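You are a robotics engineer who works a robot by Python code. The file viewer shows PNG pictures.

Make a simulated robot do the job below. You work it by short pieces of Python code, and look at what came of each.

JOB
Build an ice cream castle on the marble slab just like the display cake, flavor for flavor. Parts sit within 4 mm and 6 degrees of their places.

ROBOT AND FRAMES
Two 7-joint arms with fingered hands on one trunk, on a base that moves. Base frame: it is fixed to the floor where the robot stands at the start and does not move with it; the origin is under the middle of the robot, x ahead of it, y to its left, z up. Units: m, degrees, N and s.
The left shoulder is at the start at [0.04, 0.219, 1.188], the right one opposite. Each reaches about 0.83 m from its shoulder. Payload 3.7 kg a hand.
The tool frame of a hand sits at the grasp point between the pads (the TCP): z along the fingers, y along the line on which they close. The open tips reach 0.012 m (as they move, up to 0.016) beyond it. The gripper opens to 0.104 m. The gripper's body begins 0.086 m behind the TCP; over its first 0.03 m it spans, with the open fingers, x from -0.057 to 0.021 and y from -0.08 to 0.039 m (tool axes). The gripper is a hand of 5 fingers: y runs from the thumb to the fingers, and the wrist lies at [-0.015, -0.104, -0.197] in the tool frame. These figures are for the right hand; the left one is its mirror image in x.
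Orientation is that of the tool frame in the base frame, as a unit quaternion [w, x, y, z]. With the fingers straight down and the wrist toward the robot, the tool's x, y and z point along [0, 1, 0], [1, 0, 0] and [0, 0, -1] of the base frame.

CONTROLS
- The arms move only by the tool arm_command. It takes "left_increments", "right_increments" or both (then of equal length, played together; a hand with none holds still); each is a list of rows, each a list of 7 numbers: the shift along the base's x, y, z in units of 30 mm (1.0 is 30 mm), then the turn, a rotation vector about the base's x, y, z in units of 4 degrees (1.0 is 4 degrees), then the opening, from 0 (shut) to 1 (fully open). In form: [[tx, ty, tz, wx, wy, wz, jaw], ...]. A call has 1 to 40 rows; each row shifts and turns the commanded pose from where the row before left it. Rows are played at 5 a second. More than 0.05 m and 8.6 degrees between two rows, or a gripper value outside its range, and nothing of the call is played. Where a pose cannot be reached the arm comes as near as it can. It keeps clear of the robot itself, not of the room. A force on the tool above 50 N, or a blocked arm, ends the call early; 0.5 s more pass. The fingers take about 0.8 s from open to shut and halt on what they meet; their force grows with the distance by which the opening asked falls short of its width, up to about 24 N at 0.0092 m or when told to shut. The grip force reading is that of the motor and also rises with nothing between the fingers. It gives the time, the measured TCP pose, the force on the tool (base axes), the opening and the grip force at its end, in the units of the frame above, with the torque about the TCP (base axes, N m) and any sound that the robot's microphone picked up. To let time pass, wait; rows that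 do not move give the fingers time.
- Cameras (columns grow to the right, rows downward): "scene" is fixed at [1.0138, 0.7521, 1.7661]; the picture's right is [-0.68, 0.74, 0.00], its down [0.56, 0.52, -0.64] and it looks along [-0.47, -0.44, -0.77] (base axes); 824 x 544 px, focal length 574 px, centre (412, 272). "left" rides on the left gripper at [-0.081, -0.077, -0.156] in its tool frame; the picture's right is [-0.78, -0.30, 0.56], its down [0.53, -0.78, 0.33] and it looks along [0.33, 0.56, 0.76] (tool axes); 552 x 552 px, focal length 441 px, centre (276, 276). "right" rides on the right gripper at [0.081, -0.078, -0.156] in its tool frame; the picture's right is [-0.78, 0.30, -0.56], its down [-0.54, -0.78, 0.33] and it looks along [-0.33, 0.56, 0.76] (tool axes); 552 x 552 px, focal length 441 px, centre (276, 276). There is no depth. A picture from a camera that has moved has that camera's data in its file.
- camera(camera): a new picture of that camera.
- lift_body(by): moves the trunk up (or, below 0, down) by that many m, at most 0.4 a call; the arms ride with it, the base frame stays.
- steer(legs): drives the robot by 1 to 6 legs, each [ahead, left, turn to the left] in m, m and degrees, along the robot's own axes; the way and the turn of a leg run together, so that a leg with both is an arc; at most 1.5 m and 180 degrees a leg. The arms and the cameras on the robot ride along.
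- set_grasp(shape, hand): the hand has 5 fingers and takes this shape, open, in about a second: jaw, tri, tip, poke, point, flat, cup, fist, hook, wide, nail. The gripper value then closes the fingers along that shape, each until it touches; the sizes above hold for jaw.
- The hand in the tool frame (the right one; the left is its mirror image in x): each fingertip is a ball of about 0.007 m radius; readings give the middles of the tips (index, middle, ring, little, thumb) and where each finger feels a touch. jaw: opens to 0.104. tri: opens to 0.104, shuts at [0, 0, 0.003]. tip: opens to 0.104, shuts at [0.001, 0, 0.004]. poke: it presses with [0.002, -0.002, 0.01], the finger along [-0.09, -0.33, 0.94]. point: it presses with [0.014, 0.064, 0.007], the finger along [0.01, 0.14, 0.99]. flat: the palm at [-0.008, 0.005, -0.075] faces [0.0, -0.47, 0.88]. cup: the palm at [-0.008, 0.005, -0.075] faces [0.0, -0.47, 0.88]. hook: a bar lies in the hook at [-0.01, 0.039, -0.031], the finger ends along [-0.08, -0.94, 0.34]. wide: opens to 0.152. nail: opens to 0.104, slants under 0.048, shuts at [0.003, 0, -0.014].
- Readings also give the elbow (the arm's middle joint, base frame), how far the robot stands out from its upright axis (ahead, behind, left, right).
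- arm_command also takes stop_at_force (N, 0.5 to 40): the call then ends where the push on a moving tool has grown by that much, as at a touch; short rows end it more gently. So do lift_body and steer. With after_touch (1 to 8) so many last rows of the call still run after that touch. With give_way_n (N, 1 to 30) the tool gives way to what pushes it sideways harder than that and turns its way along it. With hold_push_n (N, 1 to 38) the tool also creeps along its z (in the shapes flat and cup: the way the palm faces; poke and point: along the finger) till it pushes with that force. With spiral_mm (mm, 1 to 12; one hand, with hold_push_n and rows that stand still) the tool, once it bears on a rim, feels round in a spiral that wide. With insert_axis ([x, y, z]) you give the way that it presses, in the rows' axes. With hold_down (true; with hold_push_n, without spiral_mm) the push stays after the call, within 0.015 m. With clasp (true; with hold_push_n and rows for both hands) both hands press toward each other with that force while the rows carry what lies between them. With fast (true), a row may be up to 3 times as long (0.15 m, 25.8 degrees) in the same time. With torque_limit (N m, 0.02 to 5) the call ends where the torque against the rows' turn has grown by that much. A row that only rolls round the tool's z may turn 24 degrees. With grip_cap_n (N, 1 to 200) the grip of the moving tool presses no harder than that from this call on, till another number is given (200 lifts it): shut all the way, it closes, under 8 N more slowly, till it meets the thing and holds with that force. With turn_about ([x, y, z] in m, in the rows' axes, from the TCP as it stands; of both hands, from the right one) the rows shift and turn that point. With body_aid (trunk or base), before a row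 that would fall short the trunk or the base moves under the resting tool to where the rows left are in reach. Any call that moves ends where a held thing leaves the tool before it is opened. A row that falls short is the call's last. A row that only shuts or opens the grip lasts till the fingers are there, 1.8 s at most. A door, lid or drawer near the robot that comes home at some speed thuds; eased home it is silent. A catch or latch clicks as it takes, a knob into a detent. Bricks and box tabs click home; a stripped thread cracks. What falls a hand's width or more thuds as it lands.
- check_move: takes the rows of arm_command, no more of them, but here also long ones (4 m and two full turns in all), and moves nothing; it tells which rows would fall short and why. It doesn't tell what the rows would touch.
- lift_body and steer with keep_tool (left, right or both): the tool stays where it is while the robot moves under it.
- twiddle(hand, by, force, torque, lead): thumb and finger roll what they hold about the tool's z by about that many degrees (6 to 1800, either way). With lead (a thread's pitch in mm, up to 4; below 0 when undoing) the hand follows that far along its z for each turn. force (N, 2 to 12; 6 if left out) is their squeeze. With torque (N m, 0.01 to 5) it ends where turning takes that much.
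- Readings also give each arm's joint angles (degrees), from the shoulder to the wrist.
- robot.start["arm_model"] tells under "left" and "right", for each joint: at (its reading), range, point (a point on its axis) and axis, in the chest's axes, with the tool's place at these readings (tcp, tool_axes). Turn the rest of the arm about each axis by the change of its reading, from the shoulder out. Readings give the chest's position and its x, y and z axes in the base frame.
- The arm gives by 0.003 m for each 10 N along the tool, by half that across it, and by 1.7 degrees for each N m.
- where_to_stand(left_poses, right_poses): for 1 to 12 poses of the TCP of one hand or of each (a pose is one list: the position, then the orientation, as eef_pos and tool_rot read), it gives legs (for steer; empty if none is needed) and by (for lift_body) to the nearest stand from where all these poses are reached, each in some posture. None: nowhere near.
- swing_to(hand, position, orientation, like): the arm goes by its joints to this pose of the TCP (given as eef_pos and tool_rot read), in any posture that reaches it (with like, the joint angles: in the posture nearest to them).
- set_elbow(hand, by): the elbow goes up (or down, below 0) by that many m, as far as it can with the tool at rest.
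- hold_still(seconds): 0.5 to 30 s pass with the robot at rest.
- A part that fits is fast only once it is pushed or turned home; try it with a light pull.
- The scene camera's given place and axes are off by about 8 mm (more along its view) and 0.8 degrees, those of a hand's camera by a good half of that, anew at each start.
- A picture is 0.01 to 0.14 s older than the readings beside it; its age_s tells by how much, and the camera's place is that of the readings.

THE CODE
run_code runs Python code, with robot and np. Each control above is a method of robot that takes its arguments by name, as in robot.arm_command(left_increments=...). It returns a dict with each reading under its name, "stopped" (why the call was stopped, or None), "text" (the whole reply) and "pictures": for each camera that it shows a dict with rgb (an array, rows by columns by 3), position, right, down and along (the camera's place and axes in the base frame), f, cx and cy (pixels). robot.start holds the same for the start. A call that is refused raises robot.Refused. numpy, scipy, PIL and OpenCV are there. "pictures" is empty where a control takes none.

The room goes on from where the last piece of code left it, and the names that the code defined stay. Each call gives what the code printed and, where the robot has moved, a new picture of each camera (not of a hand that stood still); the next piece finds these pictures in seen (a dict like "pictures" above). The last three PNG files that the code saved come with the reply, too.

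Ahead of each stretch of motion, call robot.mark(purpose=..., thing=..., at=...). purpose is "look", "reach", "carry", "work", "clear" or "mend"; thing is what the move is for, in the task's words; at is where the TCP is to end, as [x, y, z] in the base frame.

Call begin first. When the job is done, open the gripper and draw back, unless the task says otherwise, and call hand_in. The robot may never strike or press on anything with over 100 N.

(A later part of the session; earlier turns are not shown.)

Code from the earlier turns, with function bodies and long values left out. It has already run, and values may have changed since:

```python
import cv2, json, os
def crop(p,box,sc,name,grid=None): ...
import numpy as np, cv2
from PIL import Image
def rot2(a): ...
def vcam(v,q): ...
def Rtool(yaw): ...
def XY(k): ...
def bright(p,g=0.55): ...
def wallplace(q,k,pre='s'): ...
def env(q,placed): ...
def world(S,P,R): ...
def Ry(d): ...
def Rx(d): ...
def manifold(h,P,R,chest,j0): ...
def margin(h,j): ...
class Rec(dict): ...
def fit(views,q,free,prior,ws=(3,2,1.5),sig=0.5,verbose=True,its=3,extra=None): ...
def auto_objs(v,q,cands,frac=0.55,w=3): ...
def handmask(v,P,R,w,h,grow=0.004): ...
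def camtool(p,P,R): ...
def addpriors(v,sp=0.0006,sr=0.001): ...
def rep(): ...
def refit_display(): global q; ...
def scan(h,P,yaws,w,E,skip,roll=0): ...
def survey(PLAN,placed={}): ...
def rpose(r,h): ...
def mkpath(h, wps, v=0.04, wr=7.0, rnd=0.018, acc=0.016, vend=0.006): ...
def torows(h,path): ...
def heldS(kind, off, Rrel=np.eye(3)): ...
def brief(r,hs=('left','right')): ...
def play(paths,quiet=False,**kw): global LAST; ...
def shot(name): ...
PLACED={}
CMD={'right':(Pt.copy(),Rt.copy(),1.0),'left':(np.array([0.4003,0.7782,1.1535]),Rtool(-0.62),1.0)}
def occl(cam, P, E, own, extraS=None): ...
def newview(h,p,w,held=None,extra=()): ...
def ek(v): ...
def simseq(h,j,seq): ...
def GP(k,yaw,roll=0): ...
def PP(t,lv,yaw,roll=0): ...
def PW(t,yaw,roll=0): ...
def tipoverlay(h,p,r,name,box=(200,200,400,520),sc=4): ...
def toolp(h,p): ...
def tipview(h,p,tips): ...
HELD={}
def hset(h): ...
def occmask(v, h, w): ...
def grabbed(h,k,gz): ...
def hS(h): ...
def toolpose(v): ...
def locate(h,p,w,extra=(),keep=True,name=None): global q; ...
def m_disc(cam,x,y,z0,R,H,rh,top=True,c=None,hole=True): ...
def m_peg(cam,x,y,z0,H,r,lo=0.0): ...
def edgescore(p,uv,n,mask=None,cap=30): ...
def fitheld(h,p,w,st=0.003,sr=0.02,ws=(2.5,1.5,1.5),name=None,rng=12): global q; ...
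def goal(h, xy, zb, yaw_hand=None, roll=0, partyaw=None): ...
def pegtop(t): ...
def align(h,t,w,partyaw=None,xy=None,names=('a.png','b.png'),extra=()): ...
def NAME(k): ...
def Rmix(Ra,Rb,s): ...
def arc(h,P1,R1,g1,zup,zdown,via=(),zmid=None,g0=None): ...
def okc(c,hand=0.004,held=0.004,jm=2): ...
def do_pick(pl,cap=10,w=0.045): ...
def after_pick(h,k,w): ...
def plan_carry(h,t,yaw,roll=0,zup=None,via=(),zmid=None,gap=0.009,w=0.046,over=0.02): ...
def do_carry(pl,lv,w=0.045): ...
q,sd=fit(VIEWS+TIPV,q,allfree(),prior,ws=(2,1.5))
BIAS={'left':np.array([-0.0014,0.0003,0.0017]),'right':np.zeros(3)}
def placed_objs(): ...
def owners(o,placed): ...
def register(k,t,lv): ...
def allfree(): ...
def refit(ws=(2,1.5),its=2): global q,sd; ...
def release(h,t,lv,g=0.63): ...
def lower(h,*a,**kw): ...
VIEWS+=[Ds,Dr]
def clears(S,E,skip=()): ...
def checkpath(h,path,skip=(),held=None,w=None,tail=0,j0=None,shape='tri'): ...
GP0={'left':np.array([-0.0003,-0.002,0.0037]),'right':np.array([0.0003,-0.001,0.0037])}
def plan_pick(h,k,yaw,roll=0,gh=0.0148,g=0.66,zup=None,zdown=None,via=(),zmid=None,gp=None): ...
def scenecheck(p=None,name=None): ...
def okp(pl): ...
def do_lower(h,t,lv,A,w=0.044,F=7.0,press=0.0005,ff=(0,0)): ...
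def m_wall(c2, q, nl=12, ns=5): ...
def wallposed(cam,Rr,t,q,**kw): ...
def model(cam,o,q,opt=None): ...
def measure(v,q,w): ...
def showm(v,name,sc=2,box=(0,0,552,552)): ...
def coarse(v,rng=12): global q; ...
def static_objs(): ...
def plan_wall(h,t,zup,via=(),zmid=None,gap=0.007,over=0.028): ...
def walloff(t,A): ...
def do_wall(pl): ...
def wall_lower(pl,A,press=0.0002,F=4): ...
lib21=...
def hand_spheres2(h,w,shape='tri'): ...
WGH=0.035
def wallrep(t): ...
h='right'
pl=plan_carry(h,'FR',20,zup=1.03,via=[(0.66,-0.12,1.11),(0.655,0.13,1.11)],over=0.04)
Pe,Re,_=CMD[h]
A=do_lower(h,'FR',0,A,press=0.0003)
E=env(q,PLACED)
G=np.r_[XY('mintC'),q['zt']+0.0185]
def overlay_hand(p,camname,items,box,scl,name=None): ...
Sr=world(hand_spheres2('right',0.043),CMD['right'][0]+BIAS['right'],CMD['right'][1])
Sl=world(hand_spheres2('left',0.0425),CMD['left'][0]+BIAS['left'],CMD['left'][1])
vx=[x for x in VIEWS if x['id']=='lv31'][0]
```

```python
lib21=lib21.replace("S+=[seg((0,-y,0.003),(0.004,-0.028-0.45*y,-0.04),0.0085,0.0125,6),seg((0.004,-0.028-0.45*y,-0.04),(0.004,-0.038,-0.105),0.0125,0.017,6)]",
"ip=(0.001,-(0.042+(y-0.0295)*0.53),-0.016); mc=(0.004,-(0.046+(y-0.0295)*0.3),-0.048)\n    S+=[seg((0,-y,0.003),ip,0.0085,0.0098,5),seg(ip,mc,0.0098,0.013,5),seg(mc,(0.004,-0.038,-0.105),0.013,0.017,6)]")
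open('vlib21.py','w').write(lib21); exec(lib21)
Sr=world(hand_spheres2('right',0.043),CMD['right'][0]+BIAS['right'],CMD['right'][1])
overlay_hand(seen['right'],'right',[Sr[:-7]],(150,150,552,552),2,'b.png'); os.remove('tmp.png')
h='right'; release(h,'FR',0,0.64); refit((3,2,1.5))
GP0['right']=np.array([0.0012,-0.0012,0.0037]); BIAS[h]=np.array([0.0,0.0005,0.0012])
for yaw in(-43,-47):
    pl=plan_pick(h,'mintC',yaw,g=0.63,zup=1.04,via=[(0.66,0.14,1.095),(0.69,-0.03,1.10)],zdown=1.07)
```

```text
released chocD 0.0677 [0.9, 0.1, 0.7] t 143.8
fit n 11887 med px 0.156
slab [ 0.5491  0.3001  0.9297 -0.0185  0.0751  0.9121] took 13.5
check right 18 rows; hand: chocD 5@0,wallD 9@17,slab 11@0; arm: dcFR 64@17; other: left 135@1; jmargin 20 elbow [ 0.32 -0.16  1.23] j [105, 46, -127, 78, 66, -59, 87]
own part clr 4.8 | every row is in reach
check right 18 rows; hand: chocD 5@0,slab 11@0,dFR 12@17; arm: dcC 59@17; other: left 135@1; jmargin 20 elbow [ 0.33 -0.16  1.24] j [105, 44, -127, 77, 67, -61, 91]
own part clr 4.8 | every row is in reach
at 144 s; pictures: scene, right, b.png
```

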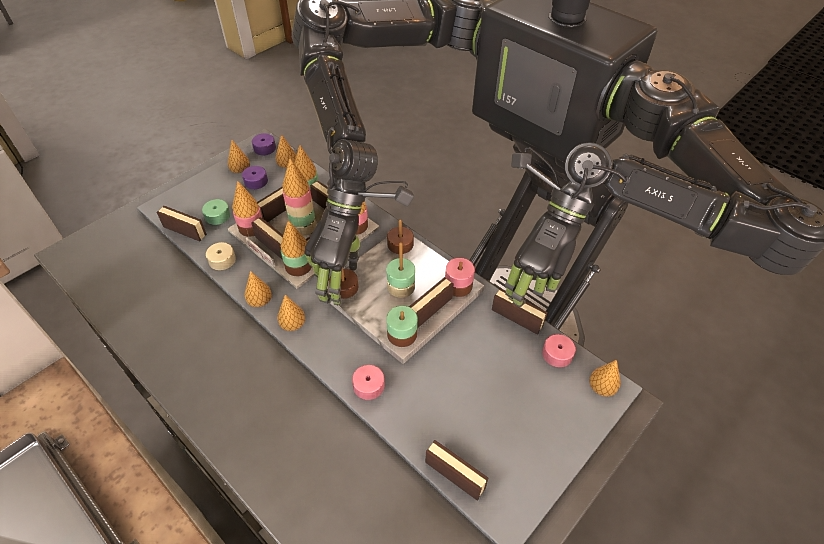

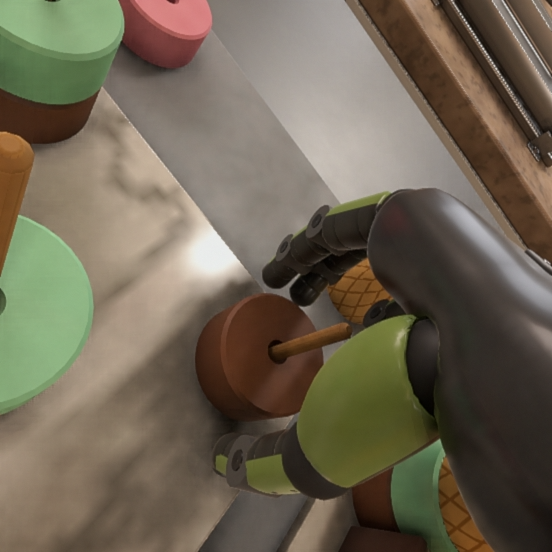

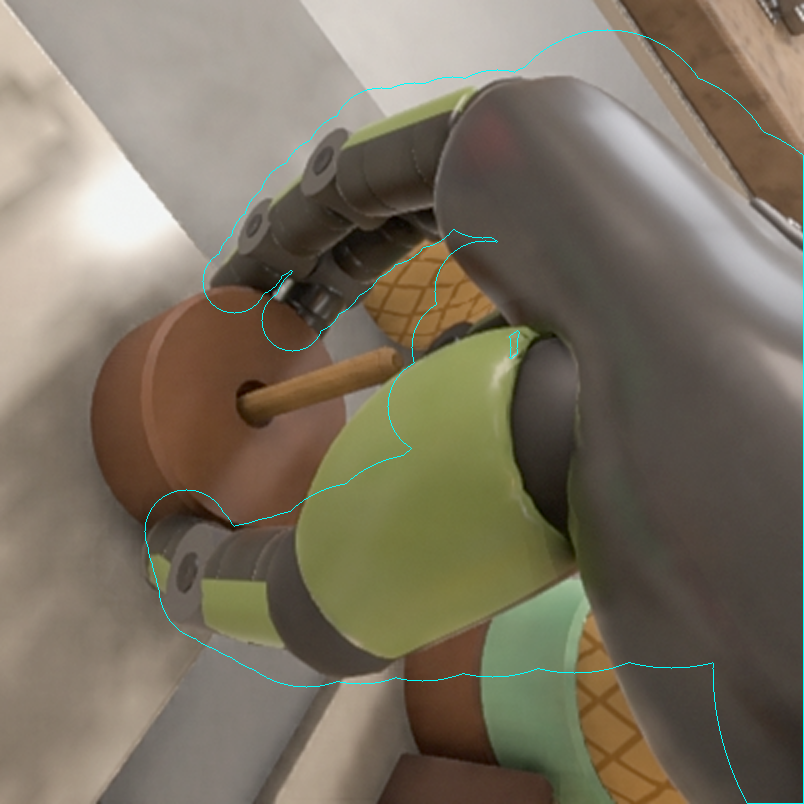

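```python
pl=plan_pick(h,'mintC',-46,g=0.63,zup=1.04,via=[(0.66,0.14,1.095),(0.69,-0.03,1.10)],zdown=1.07)
assert okp(pl)
v=do_pick(pl)
pl=plan_carry(h,'NR',20,zup=1.08,via=[(0.625,-0.05,1.15),(0.52,0.13,1.15)],over=0.05)
print(robot.check_move(right_increments=torows(h,pl['p']))['text'].split('\n')[0])
assert okc(pl['c'],hand=0.01,held=0.008)
A=do_carry(pl,1)
Pe,Re,_=CMD[h]
print('at the bottom',sorted((round(1000*d),k) for k,d in clears(world(hand_spheres2(h,0.068),Pe+BIAS[h]-[0,0,0.051],Re),env(q,PLACED)).items())[:4])
A=do_lower(h,'NR',1,A,press=0.0003)
```

```text
check right 18 rows; hand: chocD 5@0,slab 11@0,wallD 12@17; arm: dcC 60@17; other: left 135@1; jmargin 20 elbow [ 0.33 -0.16  1.23] j [105, 45, -127, 77, 67, -61, 90]
own part clr 4.8 | every row is in reach
right t 149.8 pos [ 0.6619 -0.1249  0.9292] err mm [-0.7  0.1 -0.2] rot err [0.  0.3 0. ] F [0.5, 0.6, -0.6] open 0.0422 grip 9.9 elb [ 0.32 -0.16  1.23] j [103, 45, -123, 77, 65, -62, 88]
  | right_touch: [[0.0076, 0.024, 0.0034], [-0.0069, 0.0212, 0.0038], -, -, [0.0006, -0.0259, 0.0033]]
  | right joints allow a turn about the tool's z of: [70.0, -110.0]
view rv36 n 139 med 0.17 tool-cmd mm [-1.62 -1.46  0.44] rot [-0.06  0.24 -0.07] tool-read [-0.9 -1.5  0.6] sd [0.09 0.06 0.1  0.57 0.63 0.29]
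held disc t mm [ 4.75 -1.58 17.8 ] moved [ 0.96 -0.13  0.06] tilt(world xy) deg [-0.32  0.08] n 81 med 0.11 sd [ 0.11  0.16  0.22  4.46  3.49 20.  ]
bottom world [ 0.6632 -0.122   0.912 ] was [ 0.6626 -0.1228] 0.9121
check right 19 rows; hand: wallD 15@0,dFR 17@0,dcFR 17@0; arm: dcC 65@0; held: pegNR 11@18,wallD 25@0; other: left 75@18; jmargin 19 elbow [ 0.35 -0.11  1.3 ] j [116, 33, -110, 125, 67, -63, 81]
every row is in reach
right t 154.7 pos [0.4763 0.2221 1.0246] err mm [-0.4 -0.9  0.6] rot err [-0.2  0.1  0.1] F [0.3, -0.3, -0.2] open 0.0422 grip 10.2 elb [ 0.34 -0.11  1.3 ] j [116, 34, -110, 125, 68, -62, 79]
  | right_touch: [[0.0081, 0.0236, 0.0039], [-0.007, 0.0214, 0.0037], -, -, [0.0006, -0.0265, 0.0023]]
  | right joints allow a turn about the tool's z of: [140.0, -220.0]
held disc t mm [ 4.47 -1.71 17.8 ] moved [-0.29 -0.12 -0.  ] tilt(world xy) deg [-0.75  1.34] n 83 med 0.17 sd [ 0.11  0.17  0.23  4.67  3.71 20.  ]
view rv37 n 460 med 0.17 tool-cmd mm [ 0.06 -0.84  1.4 ] rot [-0.2   0.19  0.03] tool-read [0.4 0.1 0.8] sd [0.11 0.14 0.1  0.51 0.48 0.27]
bottom [0.4735 0.2257 1.0076] off mm [ 0.78 -0.74] tilt [-0.56  1.55] yaw 66.02
at the bottom [(13, 'chocC'), (20, 'pegNR'), (25, 'mintA'), (32, 'slab')]
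right t 157.6 pos [0.4755 0.223  0.9715] err mm [-0.6 -0.3 -0.2] rot err [-0.4 -0.3  0. ] F [0.0, -0.7, 4.4] open 0.0426 grip 9.7 elb [ 0.36 -0.11  1.27] j [109, 33, -114, 126, 57, -60, 85]
  | right_touch: [[0.0078, 0.025, 0.0041], [-0.0078, 0.0224, 0.0031], -, -, [0.0004, -0.0261, 0.0038]]
  | right joints allow a turn about the tool's z of: [110.0, -40.0]
held disc t mm [ 4.69 -1.78 17.03] moved [ 0.22 -0.07 -0.77] tilt(world xy) deg [ 0.46 -0.34] n 79 med 0.14 sd [ 0.11  0.16  0.23  4.55  3.77 20.  ]
view rv38 n 380 med 0.21 tool-cmd mm [ 0.23 -0.24  1.49] rot [-0.32 -0.12  0.05] tool-read [0.8 0.1 1.7] sd [0.09 0.11 0.1  0.43 0.49 0.29]
bottom [0.4728 0.2272 0.9562] off mm [0.13 0.74] tilt [ 0.33 -0.02] yaw 66.05
gap under part mm 0.54
at 158 s; pictures: scene, right, a.png, b.png
```

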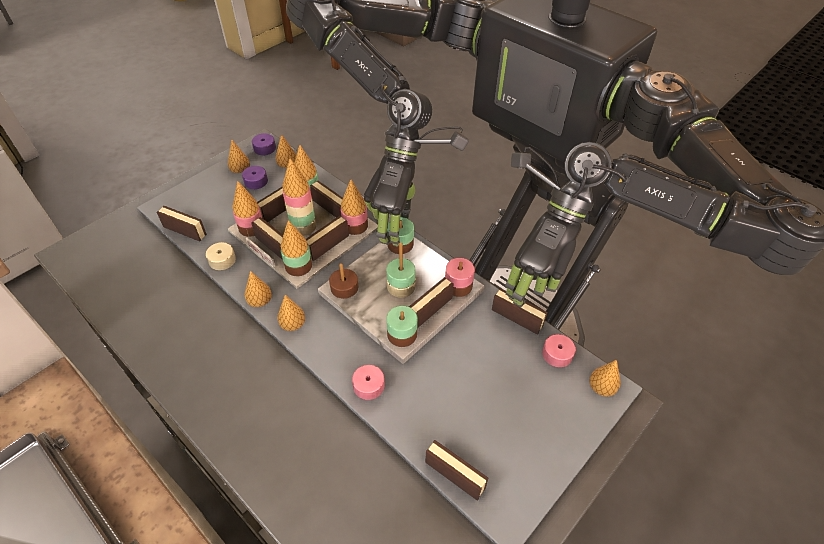

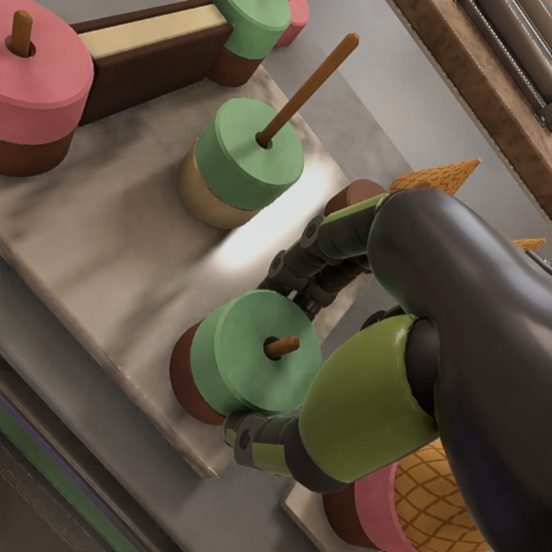

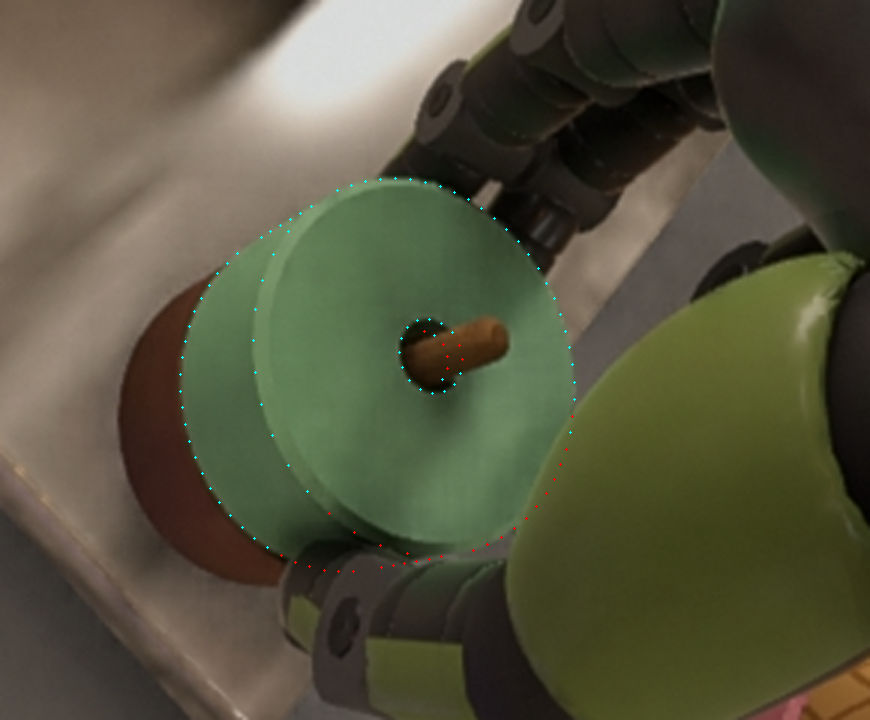

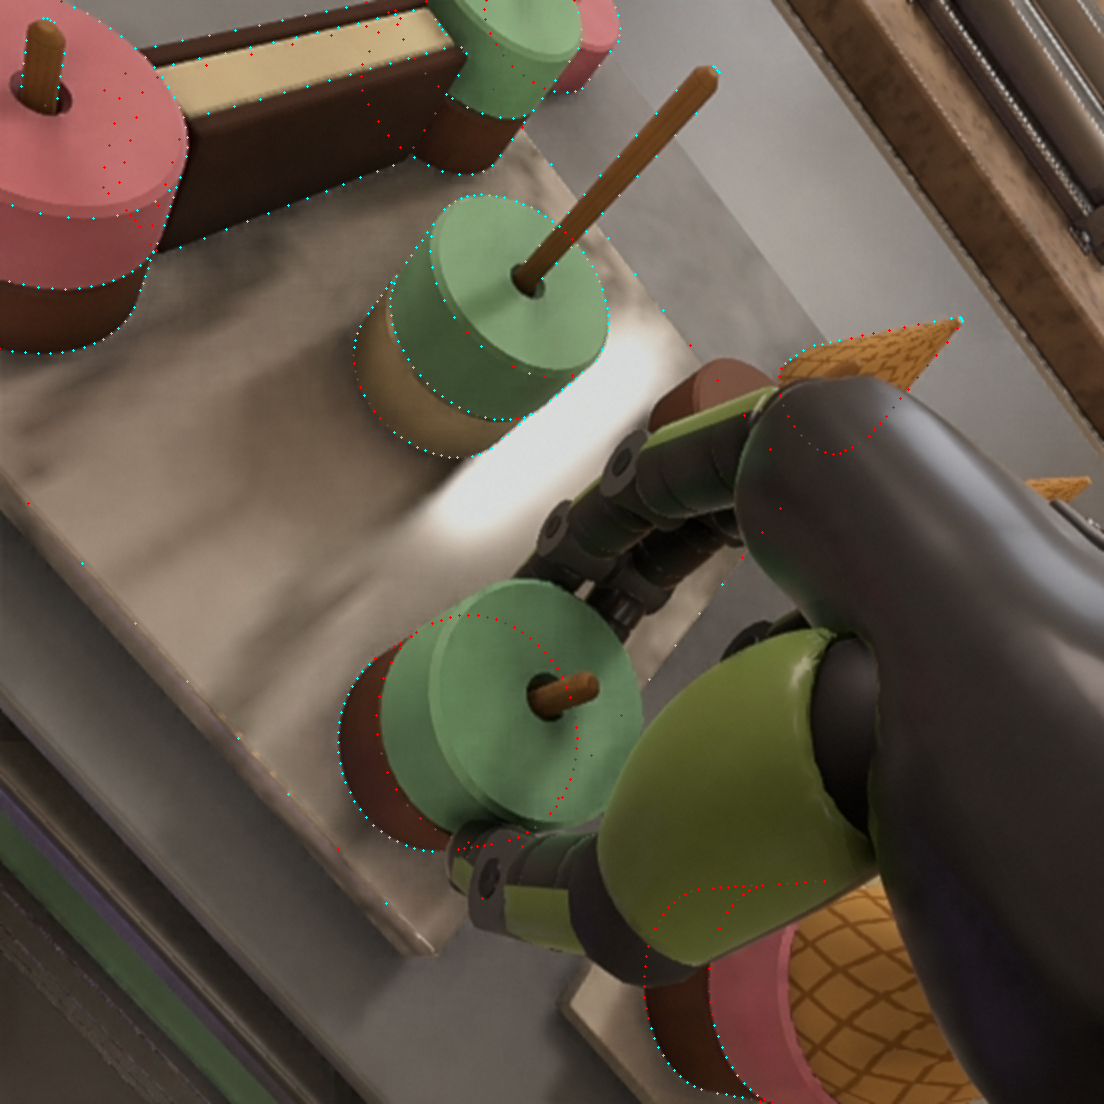

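```python
release('right','NR',1,0.64); refit()
BIAS['right']=np.array([-0.0005,-0.0003,0.0008]); BIAS['left']=np.array([-0.0013,-0.001,0.0003])
yd=np.degrees(q['wallD.yaw'])-90
GD=np.r_[XY('wallD'),q['zt']+WGH]-Rtool(yd)@[0,-0.001,0.0037]
pR=arc('right',GD+[0,0,0.065],Rtool(yd),0.44,1.08,1.06,via=[(0.52,0.14,1.145),(0.65,-0.04,1.14)]); cR=checkpath('right',pR)
print(robot.check_move(right_increments=torows('right',pR))['text'].split('\n')[0])
ya=np.degrees(q['wallA.yaw'])-90
pl=plan_pick('left','wallA',ya,gh=WGH,g=0.42,zup=0,zdown=0,gp=(0,-0.0015,0.0037))
assert okp(pl) and cR[0]['hand'][0]>0.002 and cR[0]['arm'][0]>0.03
robot.mark(purpose='reach',thing='ice cream sandwich wall (left hand); the right hand leaves the tower and waits over its wall piece',at=[*map(float,pl['G'])])
pL=pl['p']; n=len(pR); pL=[CMD['left']]*max(0,n-len(pL)-1)+pL+[(pL[-1][0],pL[-1][1],0.0)]
r=play({'left':pL,'right':pR},grip_cap_n=10)
v=after_pick('left','wallA',0.017)
```

```text
released mintC 0.067 [-1.2, 0.0, -0.1] t 159.1
fit n 12881 med px 0.157
slab [ 0.5493  0.3     0.9294 -0.0183  0.0751  0.9117] took 11.5
check right 19 rows; hand: mintC 5@0,chocC 15@0,pegNR 21@0; arm: dcNL 138@0; other: left 79@1; jmargin 18 elbow [ 0.35 -0.13  1.21] j [96, 39, -99, 34, 113, -57, -28]
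every row is in reach
check left 4 rows; hand: pinkC 52@3,slab 73@3,pinkB 80@1; arm: wallA 167@3; other: right 77@1; jmargin 5 elbow [0.24 0.77 1.15] j [77, 65, -85, 138, 45, -84, 82]
own part clr 8.2 | every row is in reach
left t 164.1 pos [0.4512 0.4958 0.9508] err mm [-1.  -0.1  0.7] rot err [0.2 0.2 0.2] F [0.0, -0.1, 0.2] open 0.016 grip 10.3 elb [0.24 0.77 1.15] j [76, 66, -84, 139, 44, -85, 83]
right t 164.1 pos [ 0.7337 -0.1364  1.0158] err mm [-1.   0.5  0.4] rot err [-0.3  0.   0.2] F [-0.1, 0.4, -0.4] open 0.0455 grip 0.1 elb [ 0.35 -0.13  1.2 ] j [95, 39, -95, 33, 110, -58, -28]
  | left_touch: [[-0.0099, 0.0095, 0.0048], [0.0077, 0.0098, 0.0042], -, -, [0.0002, -0.0145, 0.0028]]
  | left joints allow a turn about the tool's z of: [240.0, -80.0]
  | right joints allow a turn about the tool's z of: [90.0, -10.0]
view lv39 n 198 med 0.14 tool-cmd mm [-1.11  0.61 -0.78] rot [0.07 0.05 0.28] tool-read [-0.2  0.7 -1.5] sd [0.11 0.11 0.17 0.7  0.63 0.28]
held wall t mm [-2.11 -2.67 36.62] moved [-0.5 -0.8 -1. ] tilt(world xy) deg [0.05 0.04] n 75 med 0.15 sd [0.12 0.23 0.63 3.5  3.4  2.31]
bottom world [0.4486 0.4941 0.9127] was [0.4494 0.4947] 0.9117
at 164 s; pictures: scene, right, left, a.png
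```

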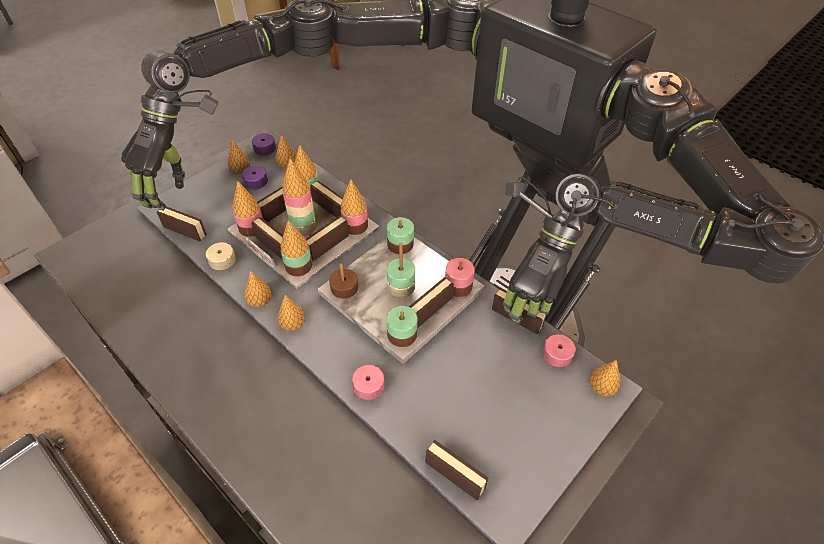

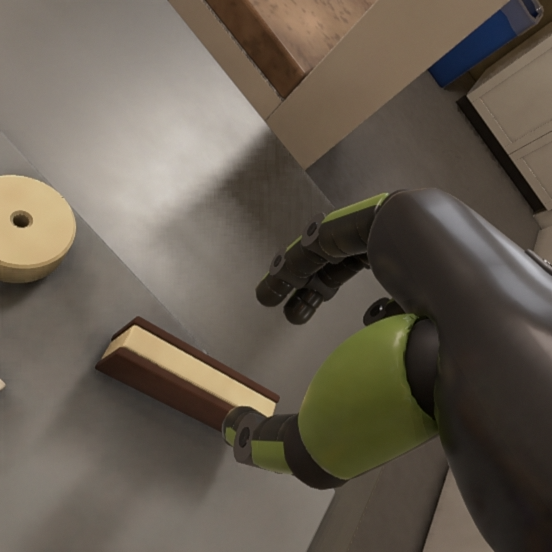

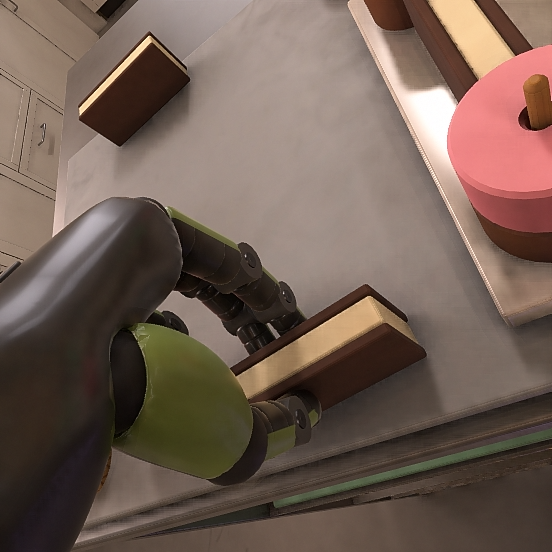

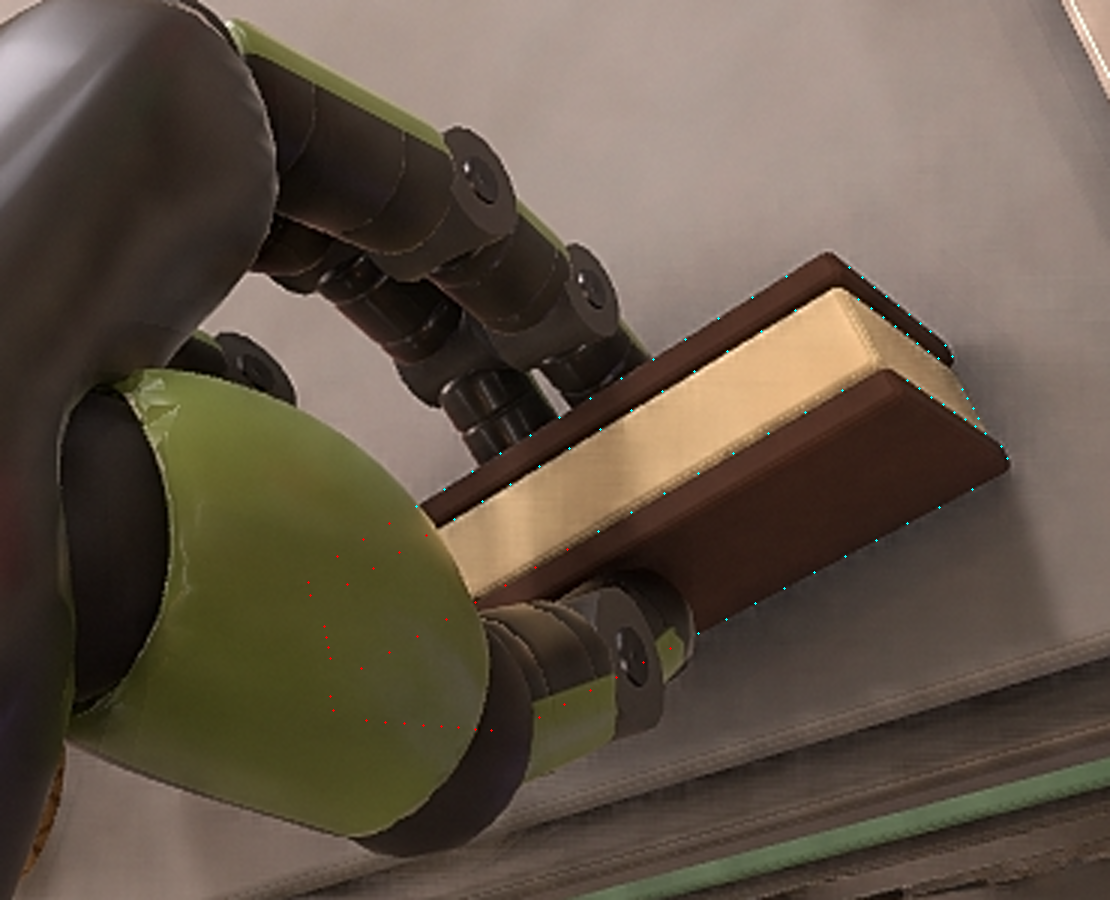

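```python
vv,P,R=locate('right',seen['right'],0.0455)
h='left'
pl=plan_wall(h,'N',zup=1.035,via=[(0.46,0.43,1.06),(0.472,0.33,1.06)],over=0.02)
assert okc(pl['c']) and pl['reach']
Pe,Re,_=pl['p'][-1]
for w_,sh in((0.017,0),(0.031,0.002)): print('at the bottom',sorted((round(1000*d),k) for k,d in clears(world(hand_spheres2(h,w_),Pe+BIAS[h]-[sh,0,0.059],Re),env(q,PLACED)).items())[:4])
A=do_wall(pl)
```

```text
view rv40 n 137 med 0.16 tool-cmd mm [ 0.1  -1.01  1.03] rot [-0.29  0.08 -0.07] tool-read [ 1.1 -1.5  0.6] sd [0.29 0.32 0.23 1.1  1.19 0.68]
check left 11 rows; hand: pegC 21@10,mintA 42@10,pinkB 49@10; arm: coneE 178@10; held: mintC 10@10,pinkB 10@10; other: right 227@10; jmargin 5 elbow [0.39 0.61 1.19] j [89, 26, -82, 122, 57, -100, 91]
every row is in reach
at the bottom [(2, 'mintA'), (18, 'pegC'), (18, 'pinkB'), (18, 'vanA')]
at the bottom [(0, 'mintA'), (16, 'vanA'), (17, 'pegC'), (18, 'pinkB')]
left t 167.5 pos [0.477  0.3028 1.0237] err mm [-1.1 -0.8 -1.5] rot err [0.1 0.2 0.1] F [-0.4, 0.1, -0.1] open 0.0161 grip 10.4 elb [0.39 0.61 1.19] j [90, 26, -82, 123, 57, -100, 92]
  | left_touch: [[-0.0091, 0.0089, 0.0039], [0.0087, 0.0083, 0.004], -, -, [-0.0003, -0.0144, 0.0027]]
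  | left joints allow a turn about the tool's z of: [240.0, -120.0]
held wall t mm [-1.22 -2.82 36.35] moved [ 0.9  -0.15 -0.27] tilt(world xy) deg [ 0.13 -1.05] n 74 med 0.16 sd [0.13 0.24 0.66 3.65 3.41 2.44]
view lv41 n 376 med 0.27 tool-cmd mm [-2.06 -1.08 -1.43] rot [0.17 0.06 0.28] tool-read [-1.  -0.2  0.1] sd [0.1  0.12 0.15 0.52 0.5  0.24]
bottom [0.4732 0.3015 0.9875] off mm [-1.03  0.11] tilt [ 0.19 -1.22] yaw 89.47
wall along/across mm [0.09 1.04] yaw err 0.52 height over slab mm 58.09
at 167 s; pictures: scene, left, a.png, b.png
```

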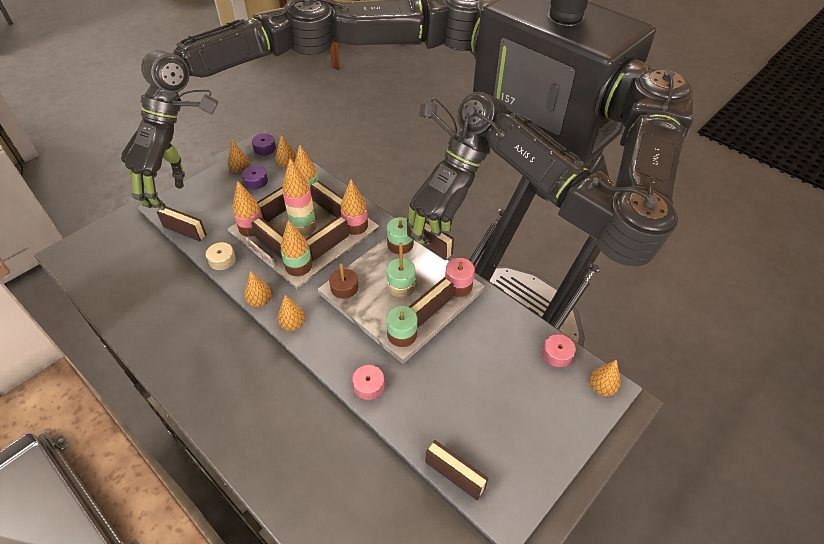

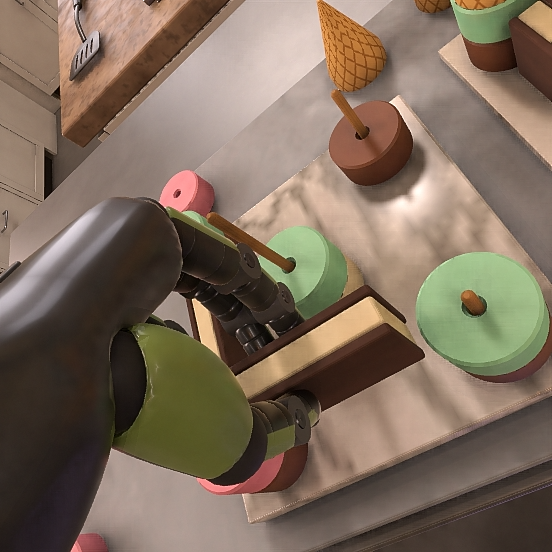

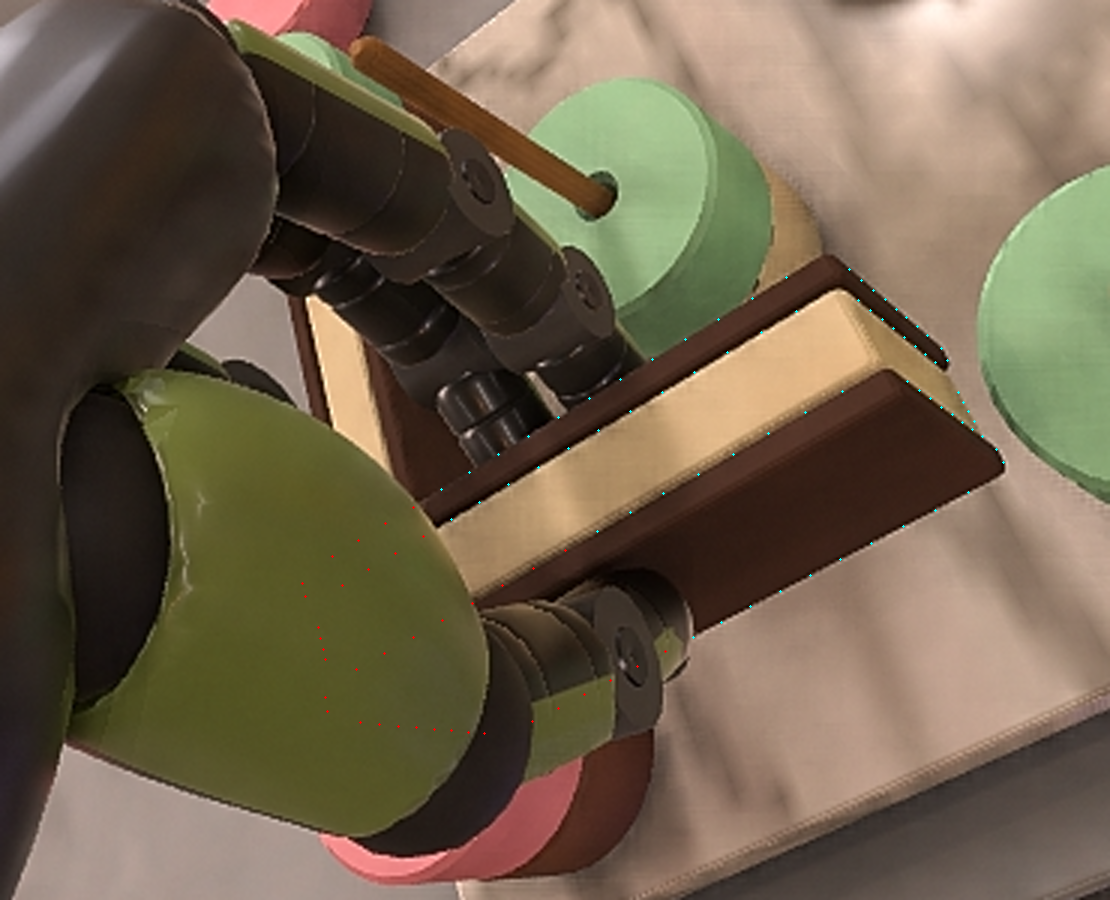

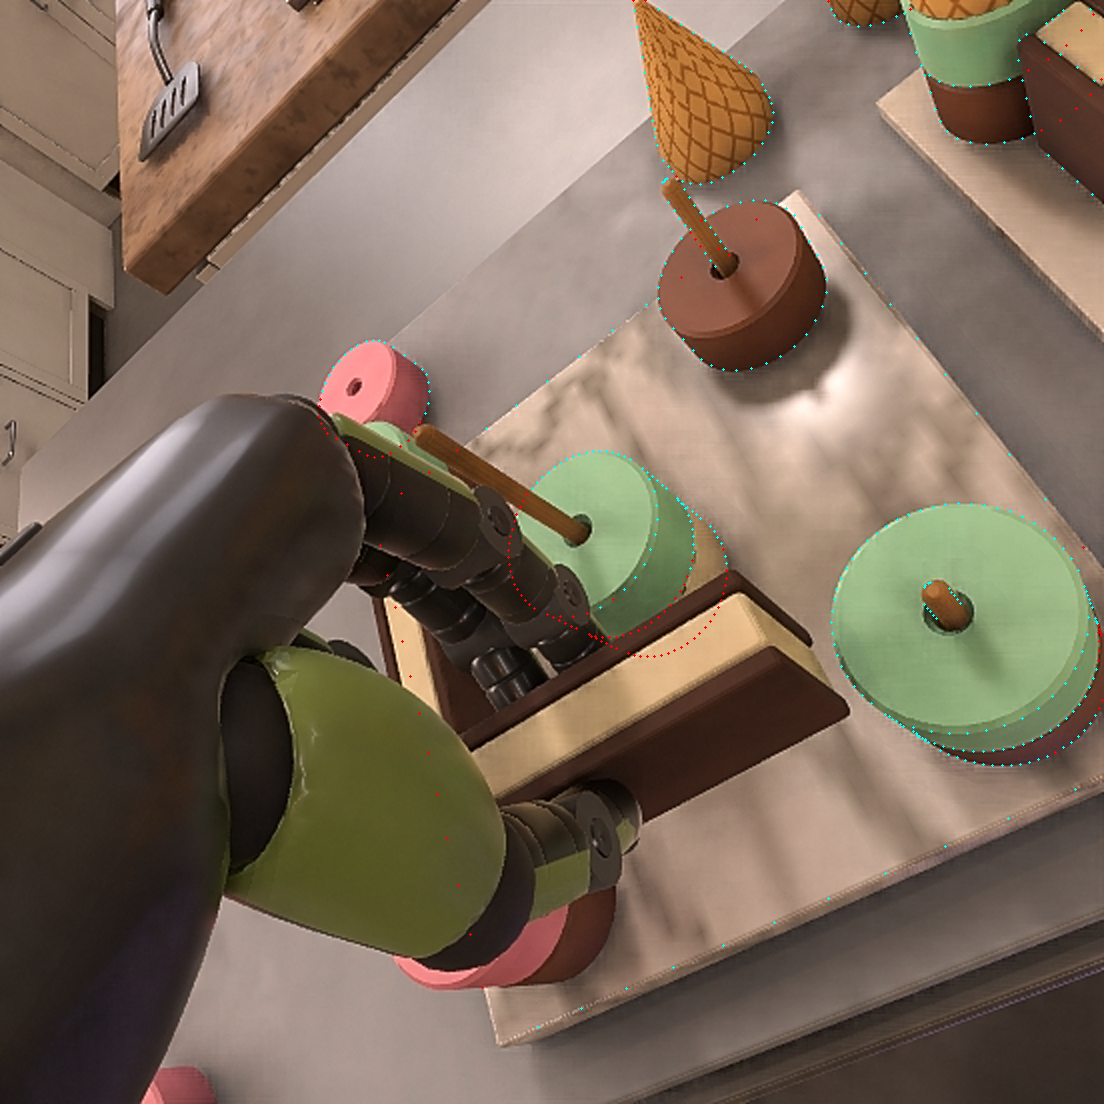

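```python
def wall_lower(pl,A,press=0.0002,F=4,out=0.0):
    h,t=pl['h'],pl['t']; xy,yw=wallplace(q,t); b,Rw=A[:2]; u=(xy-XY('C'))/q['sa']
    assert np.linalg.norm(b[:2]-xy)<0.006 and np.linalg.norm(Rw[:2,2])<0.08
    r=lower(h,b,Rw,xy+u*out,q['zs']-press,q['zs']+2*q['H'],partyaw=pl['py'],F=F)
    A=align(h,t,0.017,xy=xy); walloff(t,A); return A
A=wall_lower(pl,A,press=0.0,out=0.0012)
```

```text
left t 170.7 pos [0.4771 0.3036 0.9678] err mm [-0.7 -0.7  0.7] rot err [0.5 0.2 0.1] F [-0.8, -0.1, -0.3] open 0.0159 grip 10.1 elb [0.38 0.62 1.16] j [85, 27, -88, 124, 48, -95, 94]
  | left_touch: [[-0.0082, 0.0097, 0.0039], [0.0092, 0.0094, 0.004], -, -, [0.001, -0.0139, 0.0029]]
  | left joints allow a turn about the tool's z of: [240.0, -90.0]
held wall t mm [-0.87 -2.67 36.93] moved [0.34 0.15 0.58] tilt(world xy) deg [-0.09  0.19] n 72 med 0.15 sd [0.14 0.23 0.66 3.65 3.58 2.35]
view lv42 n 361 med 0.3 tool-cmd mm [-1.33  0.35  0.44] rot [0.3  0.04 0.15] tool-read [-0.6  1.1 -0.2] sd [0.07 0.1  0.1  0.53 0.42 0.3 ]
bottom [0.4739 0.3032 0.9307] off mm [-0.3   1.87] tilt [-0.05 -0.11] yaw 88.08
wall along/across mm [1.87 0.34] yaw err -0.87 height over slab mm 1.28
at 171 s; pictures: scene, left, a.png, b.png
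```

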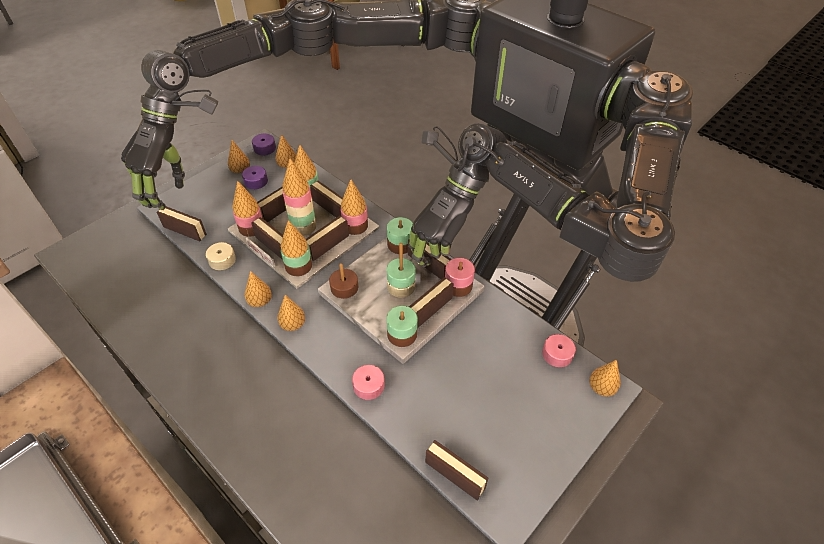

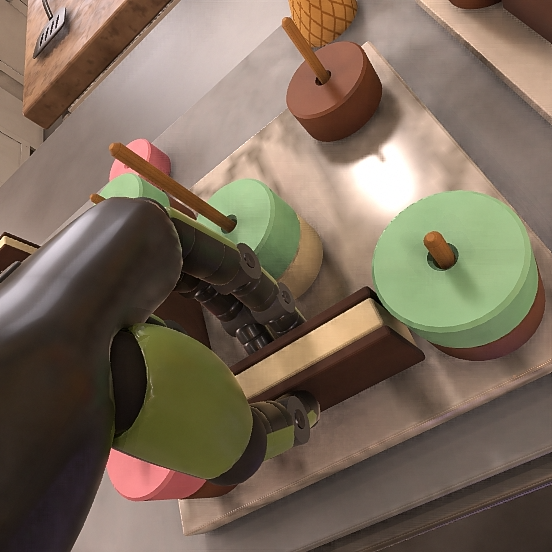

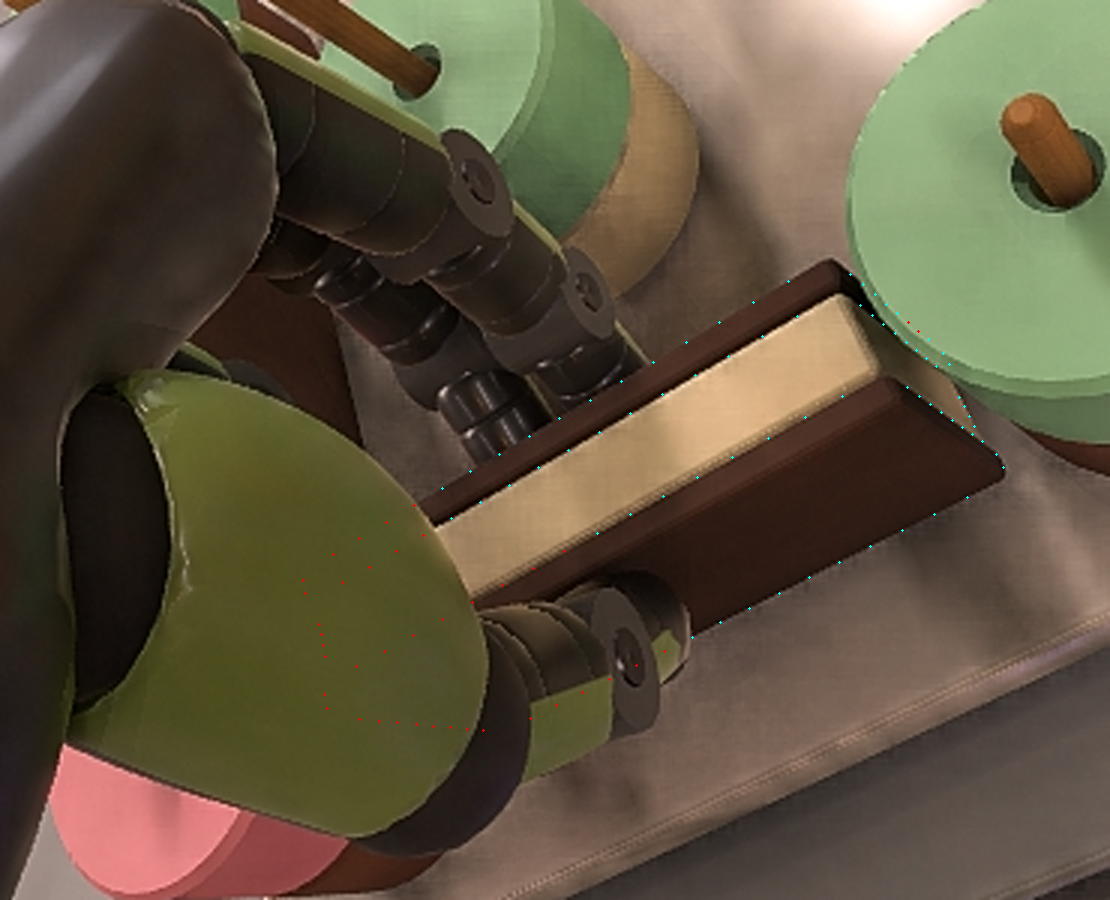

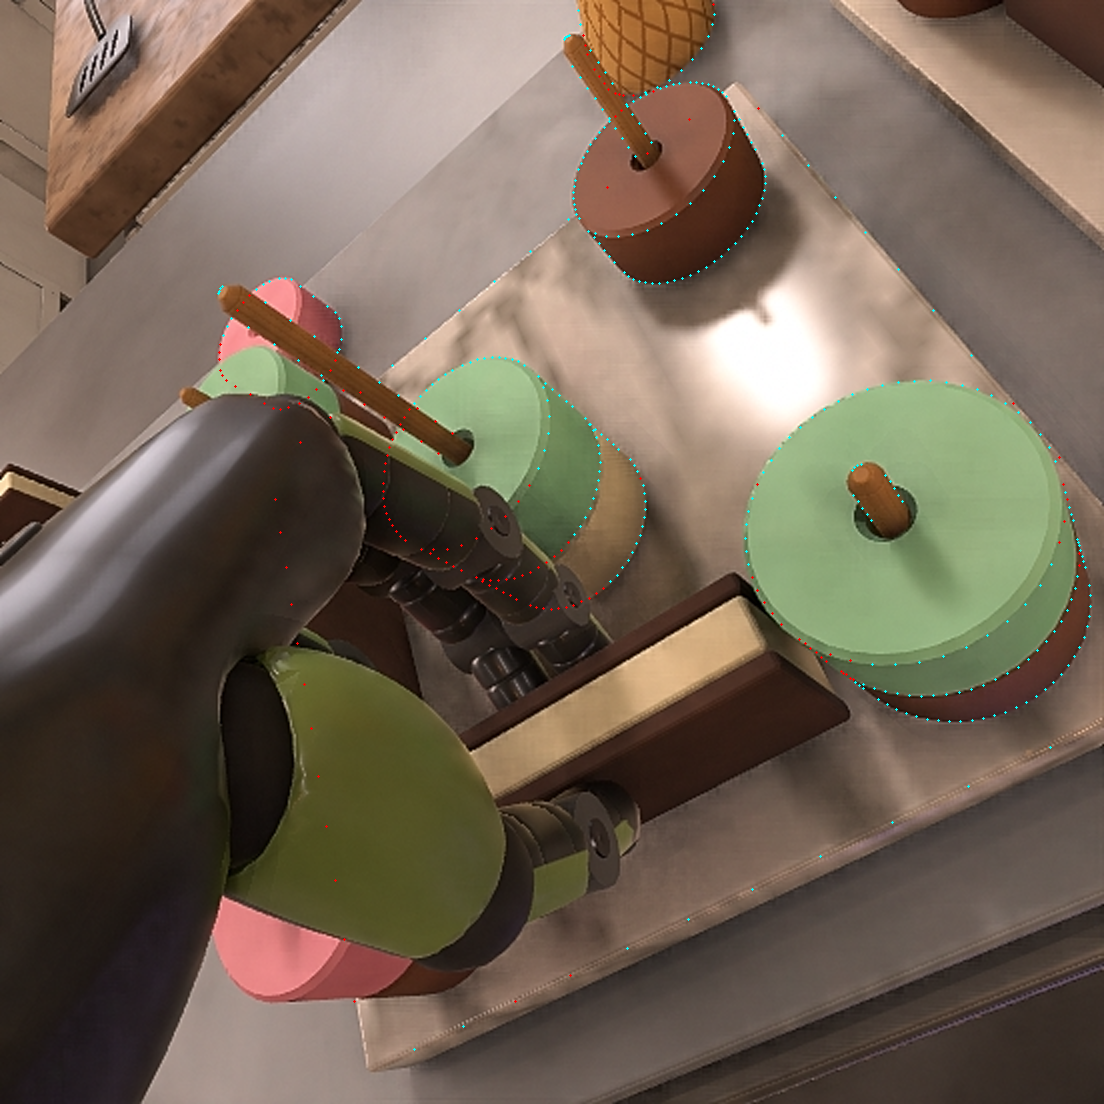

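```python
P,R,g=CMD[h]; P1=P+[-0.0007,-0.0017,-0.001]
r=play({h:[(P1,R,0.0),(P1,R,0.0)]},stop_at_force=4)
A=align(h,'N',0.017,xy=wallplace(q,'N')[0]); walloff('N',A)
def release_wall(h,t,g=0.295,sh=0.0008):
    k=HELD[h]['k']; P,R,_=CMD[h]; xy,_=wallplace(q,t); u=np.r_[(xy-XY('C'))/q['sa'],0]
    robot.mark(purpose='clear',thing=NAME(k),at=[*map(float,P+u*sh)])
    r=play({h:[(P+u*sh,R,g)]}); PLACED[k]=(t,0); del HELD[h]; register(k,t,0); return r
r=release_wall(h,'N',sh=0.0)
vv,P,R=locate(h,shot(h),0.03,name='b.png'); refit((3,2,1.5)); wallrep('N'); wallrep('L')
```

```text
left t 171.3 pos [0.4767 0.3036 0.9687] err mm [-0.4  1.   2.6] rot err [0.4 0.1 0.1] F [-0.3, 1.1, 2.7] open 0.016 grip 10.2 elb [0.39 0.61 1.16] j [84, 27, -88, 124, 48, -95, 95]
  | left_touch: [[-0.009, 0.009, 0.0037], [0.009, 0.0088, 0.0044], -, -, [0.0012, -0.0143, 0.0031]]
  | left joints allow a turn about the tool's z of: [240.0, -90.0]
held wall t mm [-0.78 -2.41 36.69] moved [ 0.09  0.26 -0.25] tilt(world xy) deg [-0.46  0.49] n 65 med 0.13 sd [0.14 0.24 0.65 3.6  3.77 2.51]
view lv43 n 359 med 0.33 tool-cmd mm [-0.95  1.07  0.94] rot [ 0.36 -0.03  0.23] tool-read [-0.6  0.1 -1.6] sd [0.07 0.1  0.1  0.53 0.42 0.3 ]
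bottom [0.4739 0.3024 0.9304] off mm [-0.31  1.02] tilt [-0.49  0.13] yaw 87.95
wall along/across mm [1.01 0.33] yaw err -1.0 height over slab mm 1.02
left t 172.6 pos [0.4763 0.3021 0.9673] err mm [-0.8 -0.5  1.2] rot err [0.5 0.2 0.1] F [0.2, 0.2, -0.6] open 0.0292 grip 0.1 elb [0.39 0.62 1.16] j [84, 27, -88, 124, 48, -95, 95]
  | left_mean force: [0.13, 0.29, 1.21]
  | right_mean force: [0.2, 0.04, 0.08]
  | left joints allow a turn about the tool's z of: [240.0, -90.0]
view lv44 n 407 med 0.34 tool-cmd mm [-1.47  0.2   0.09] rot [0.35 0.06 0.2 ] tool-read [-0.7  0.7 -1.1] sd [0.06 0.09 0.1  0.52 0.4  0.27]
fit n 14738 med px 0.157
slab [ 0.5492  0.3001  0.9296 -0.0185  0.0751  0.9119] took 17.4
wall N along/across mm [-0.16  0.11] yaw -0.99
wall L along/across mm [ 2.33 -0.48] yaw -0.52
at 173 s; pictures: scene, left, a.png, b.png
```

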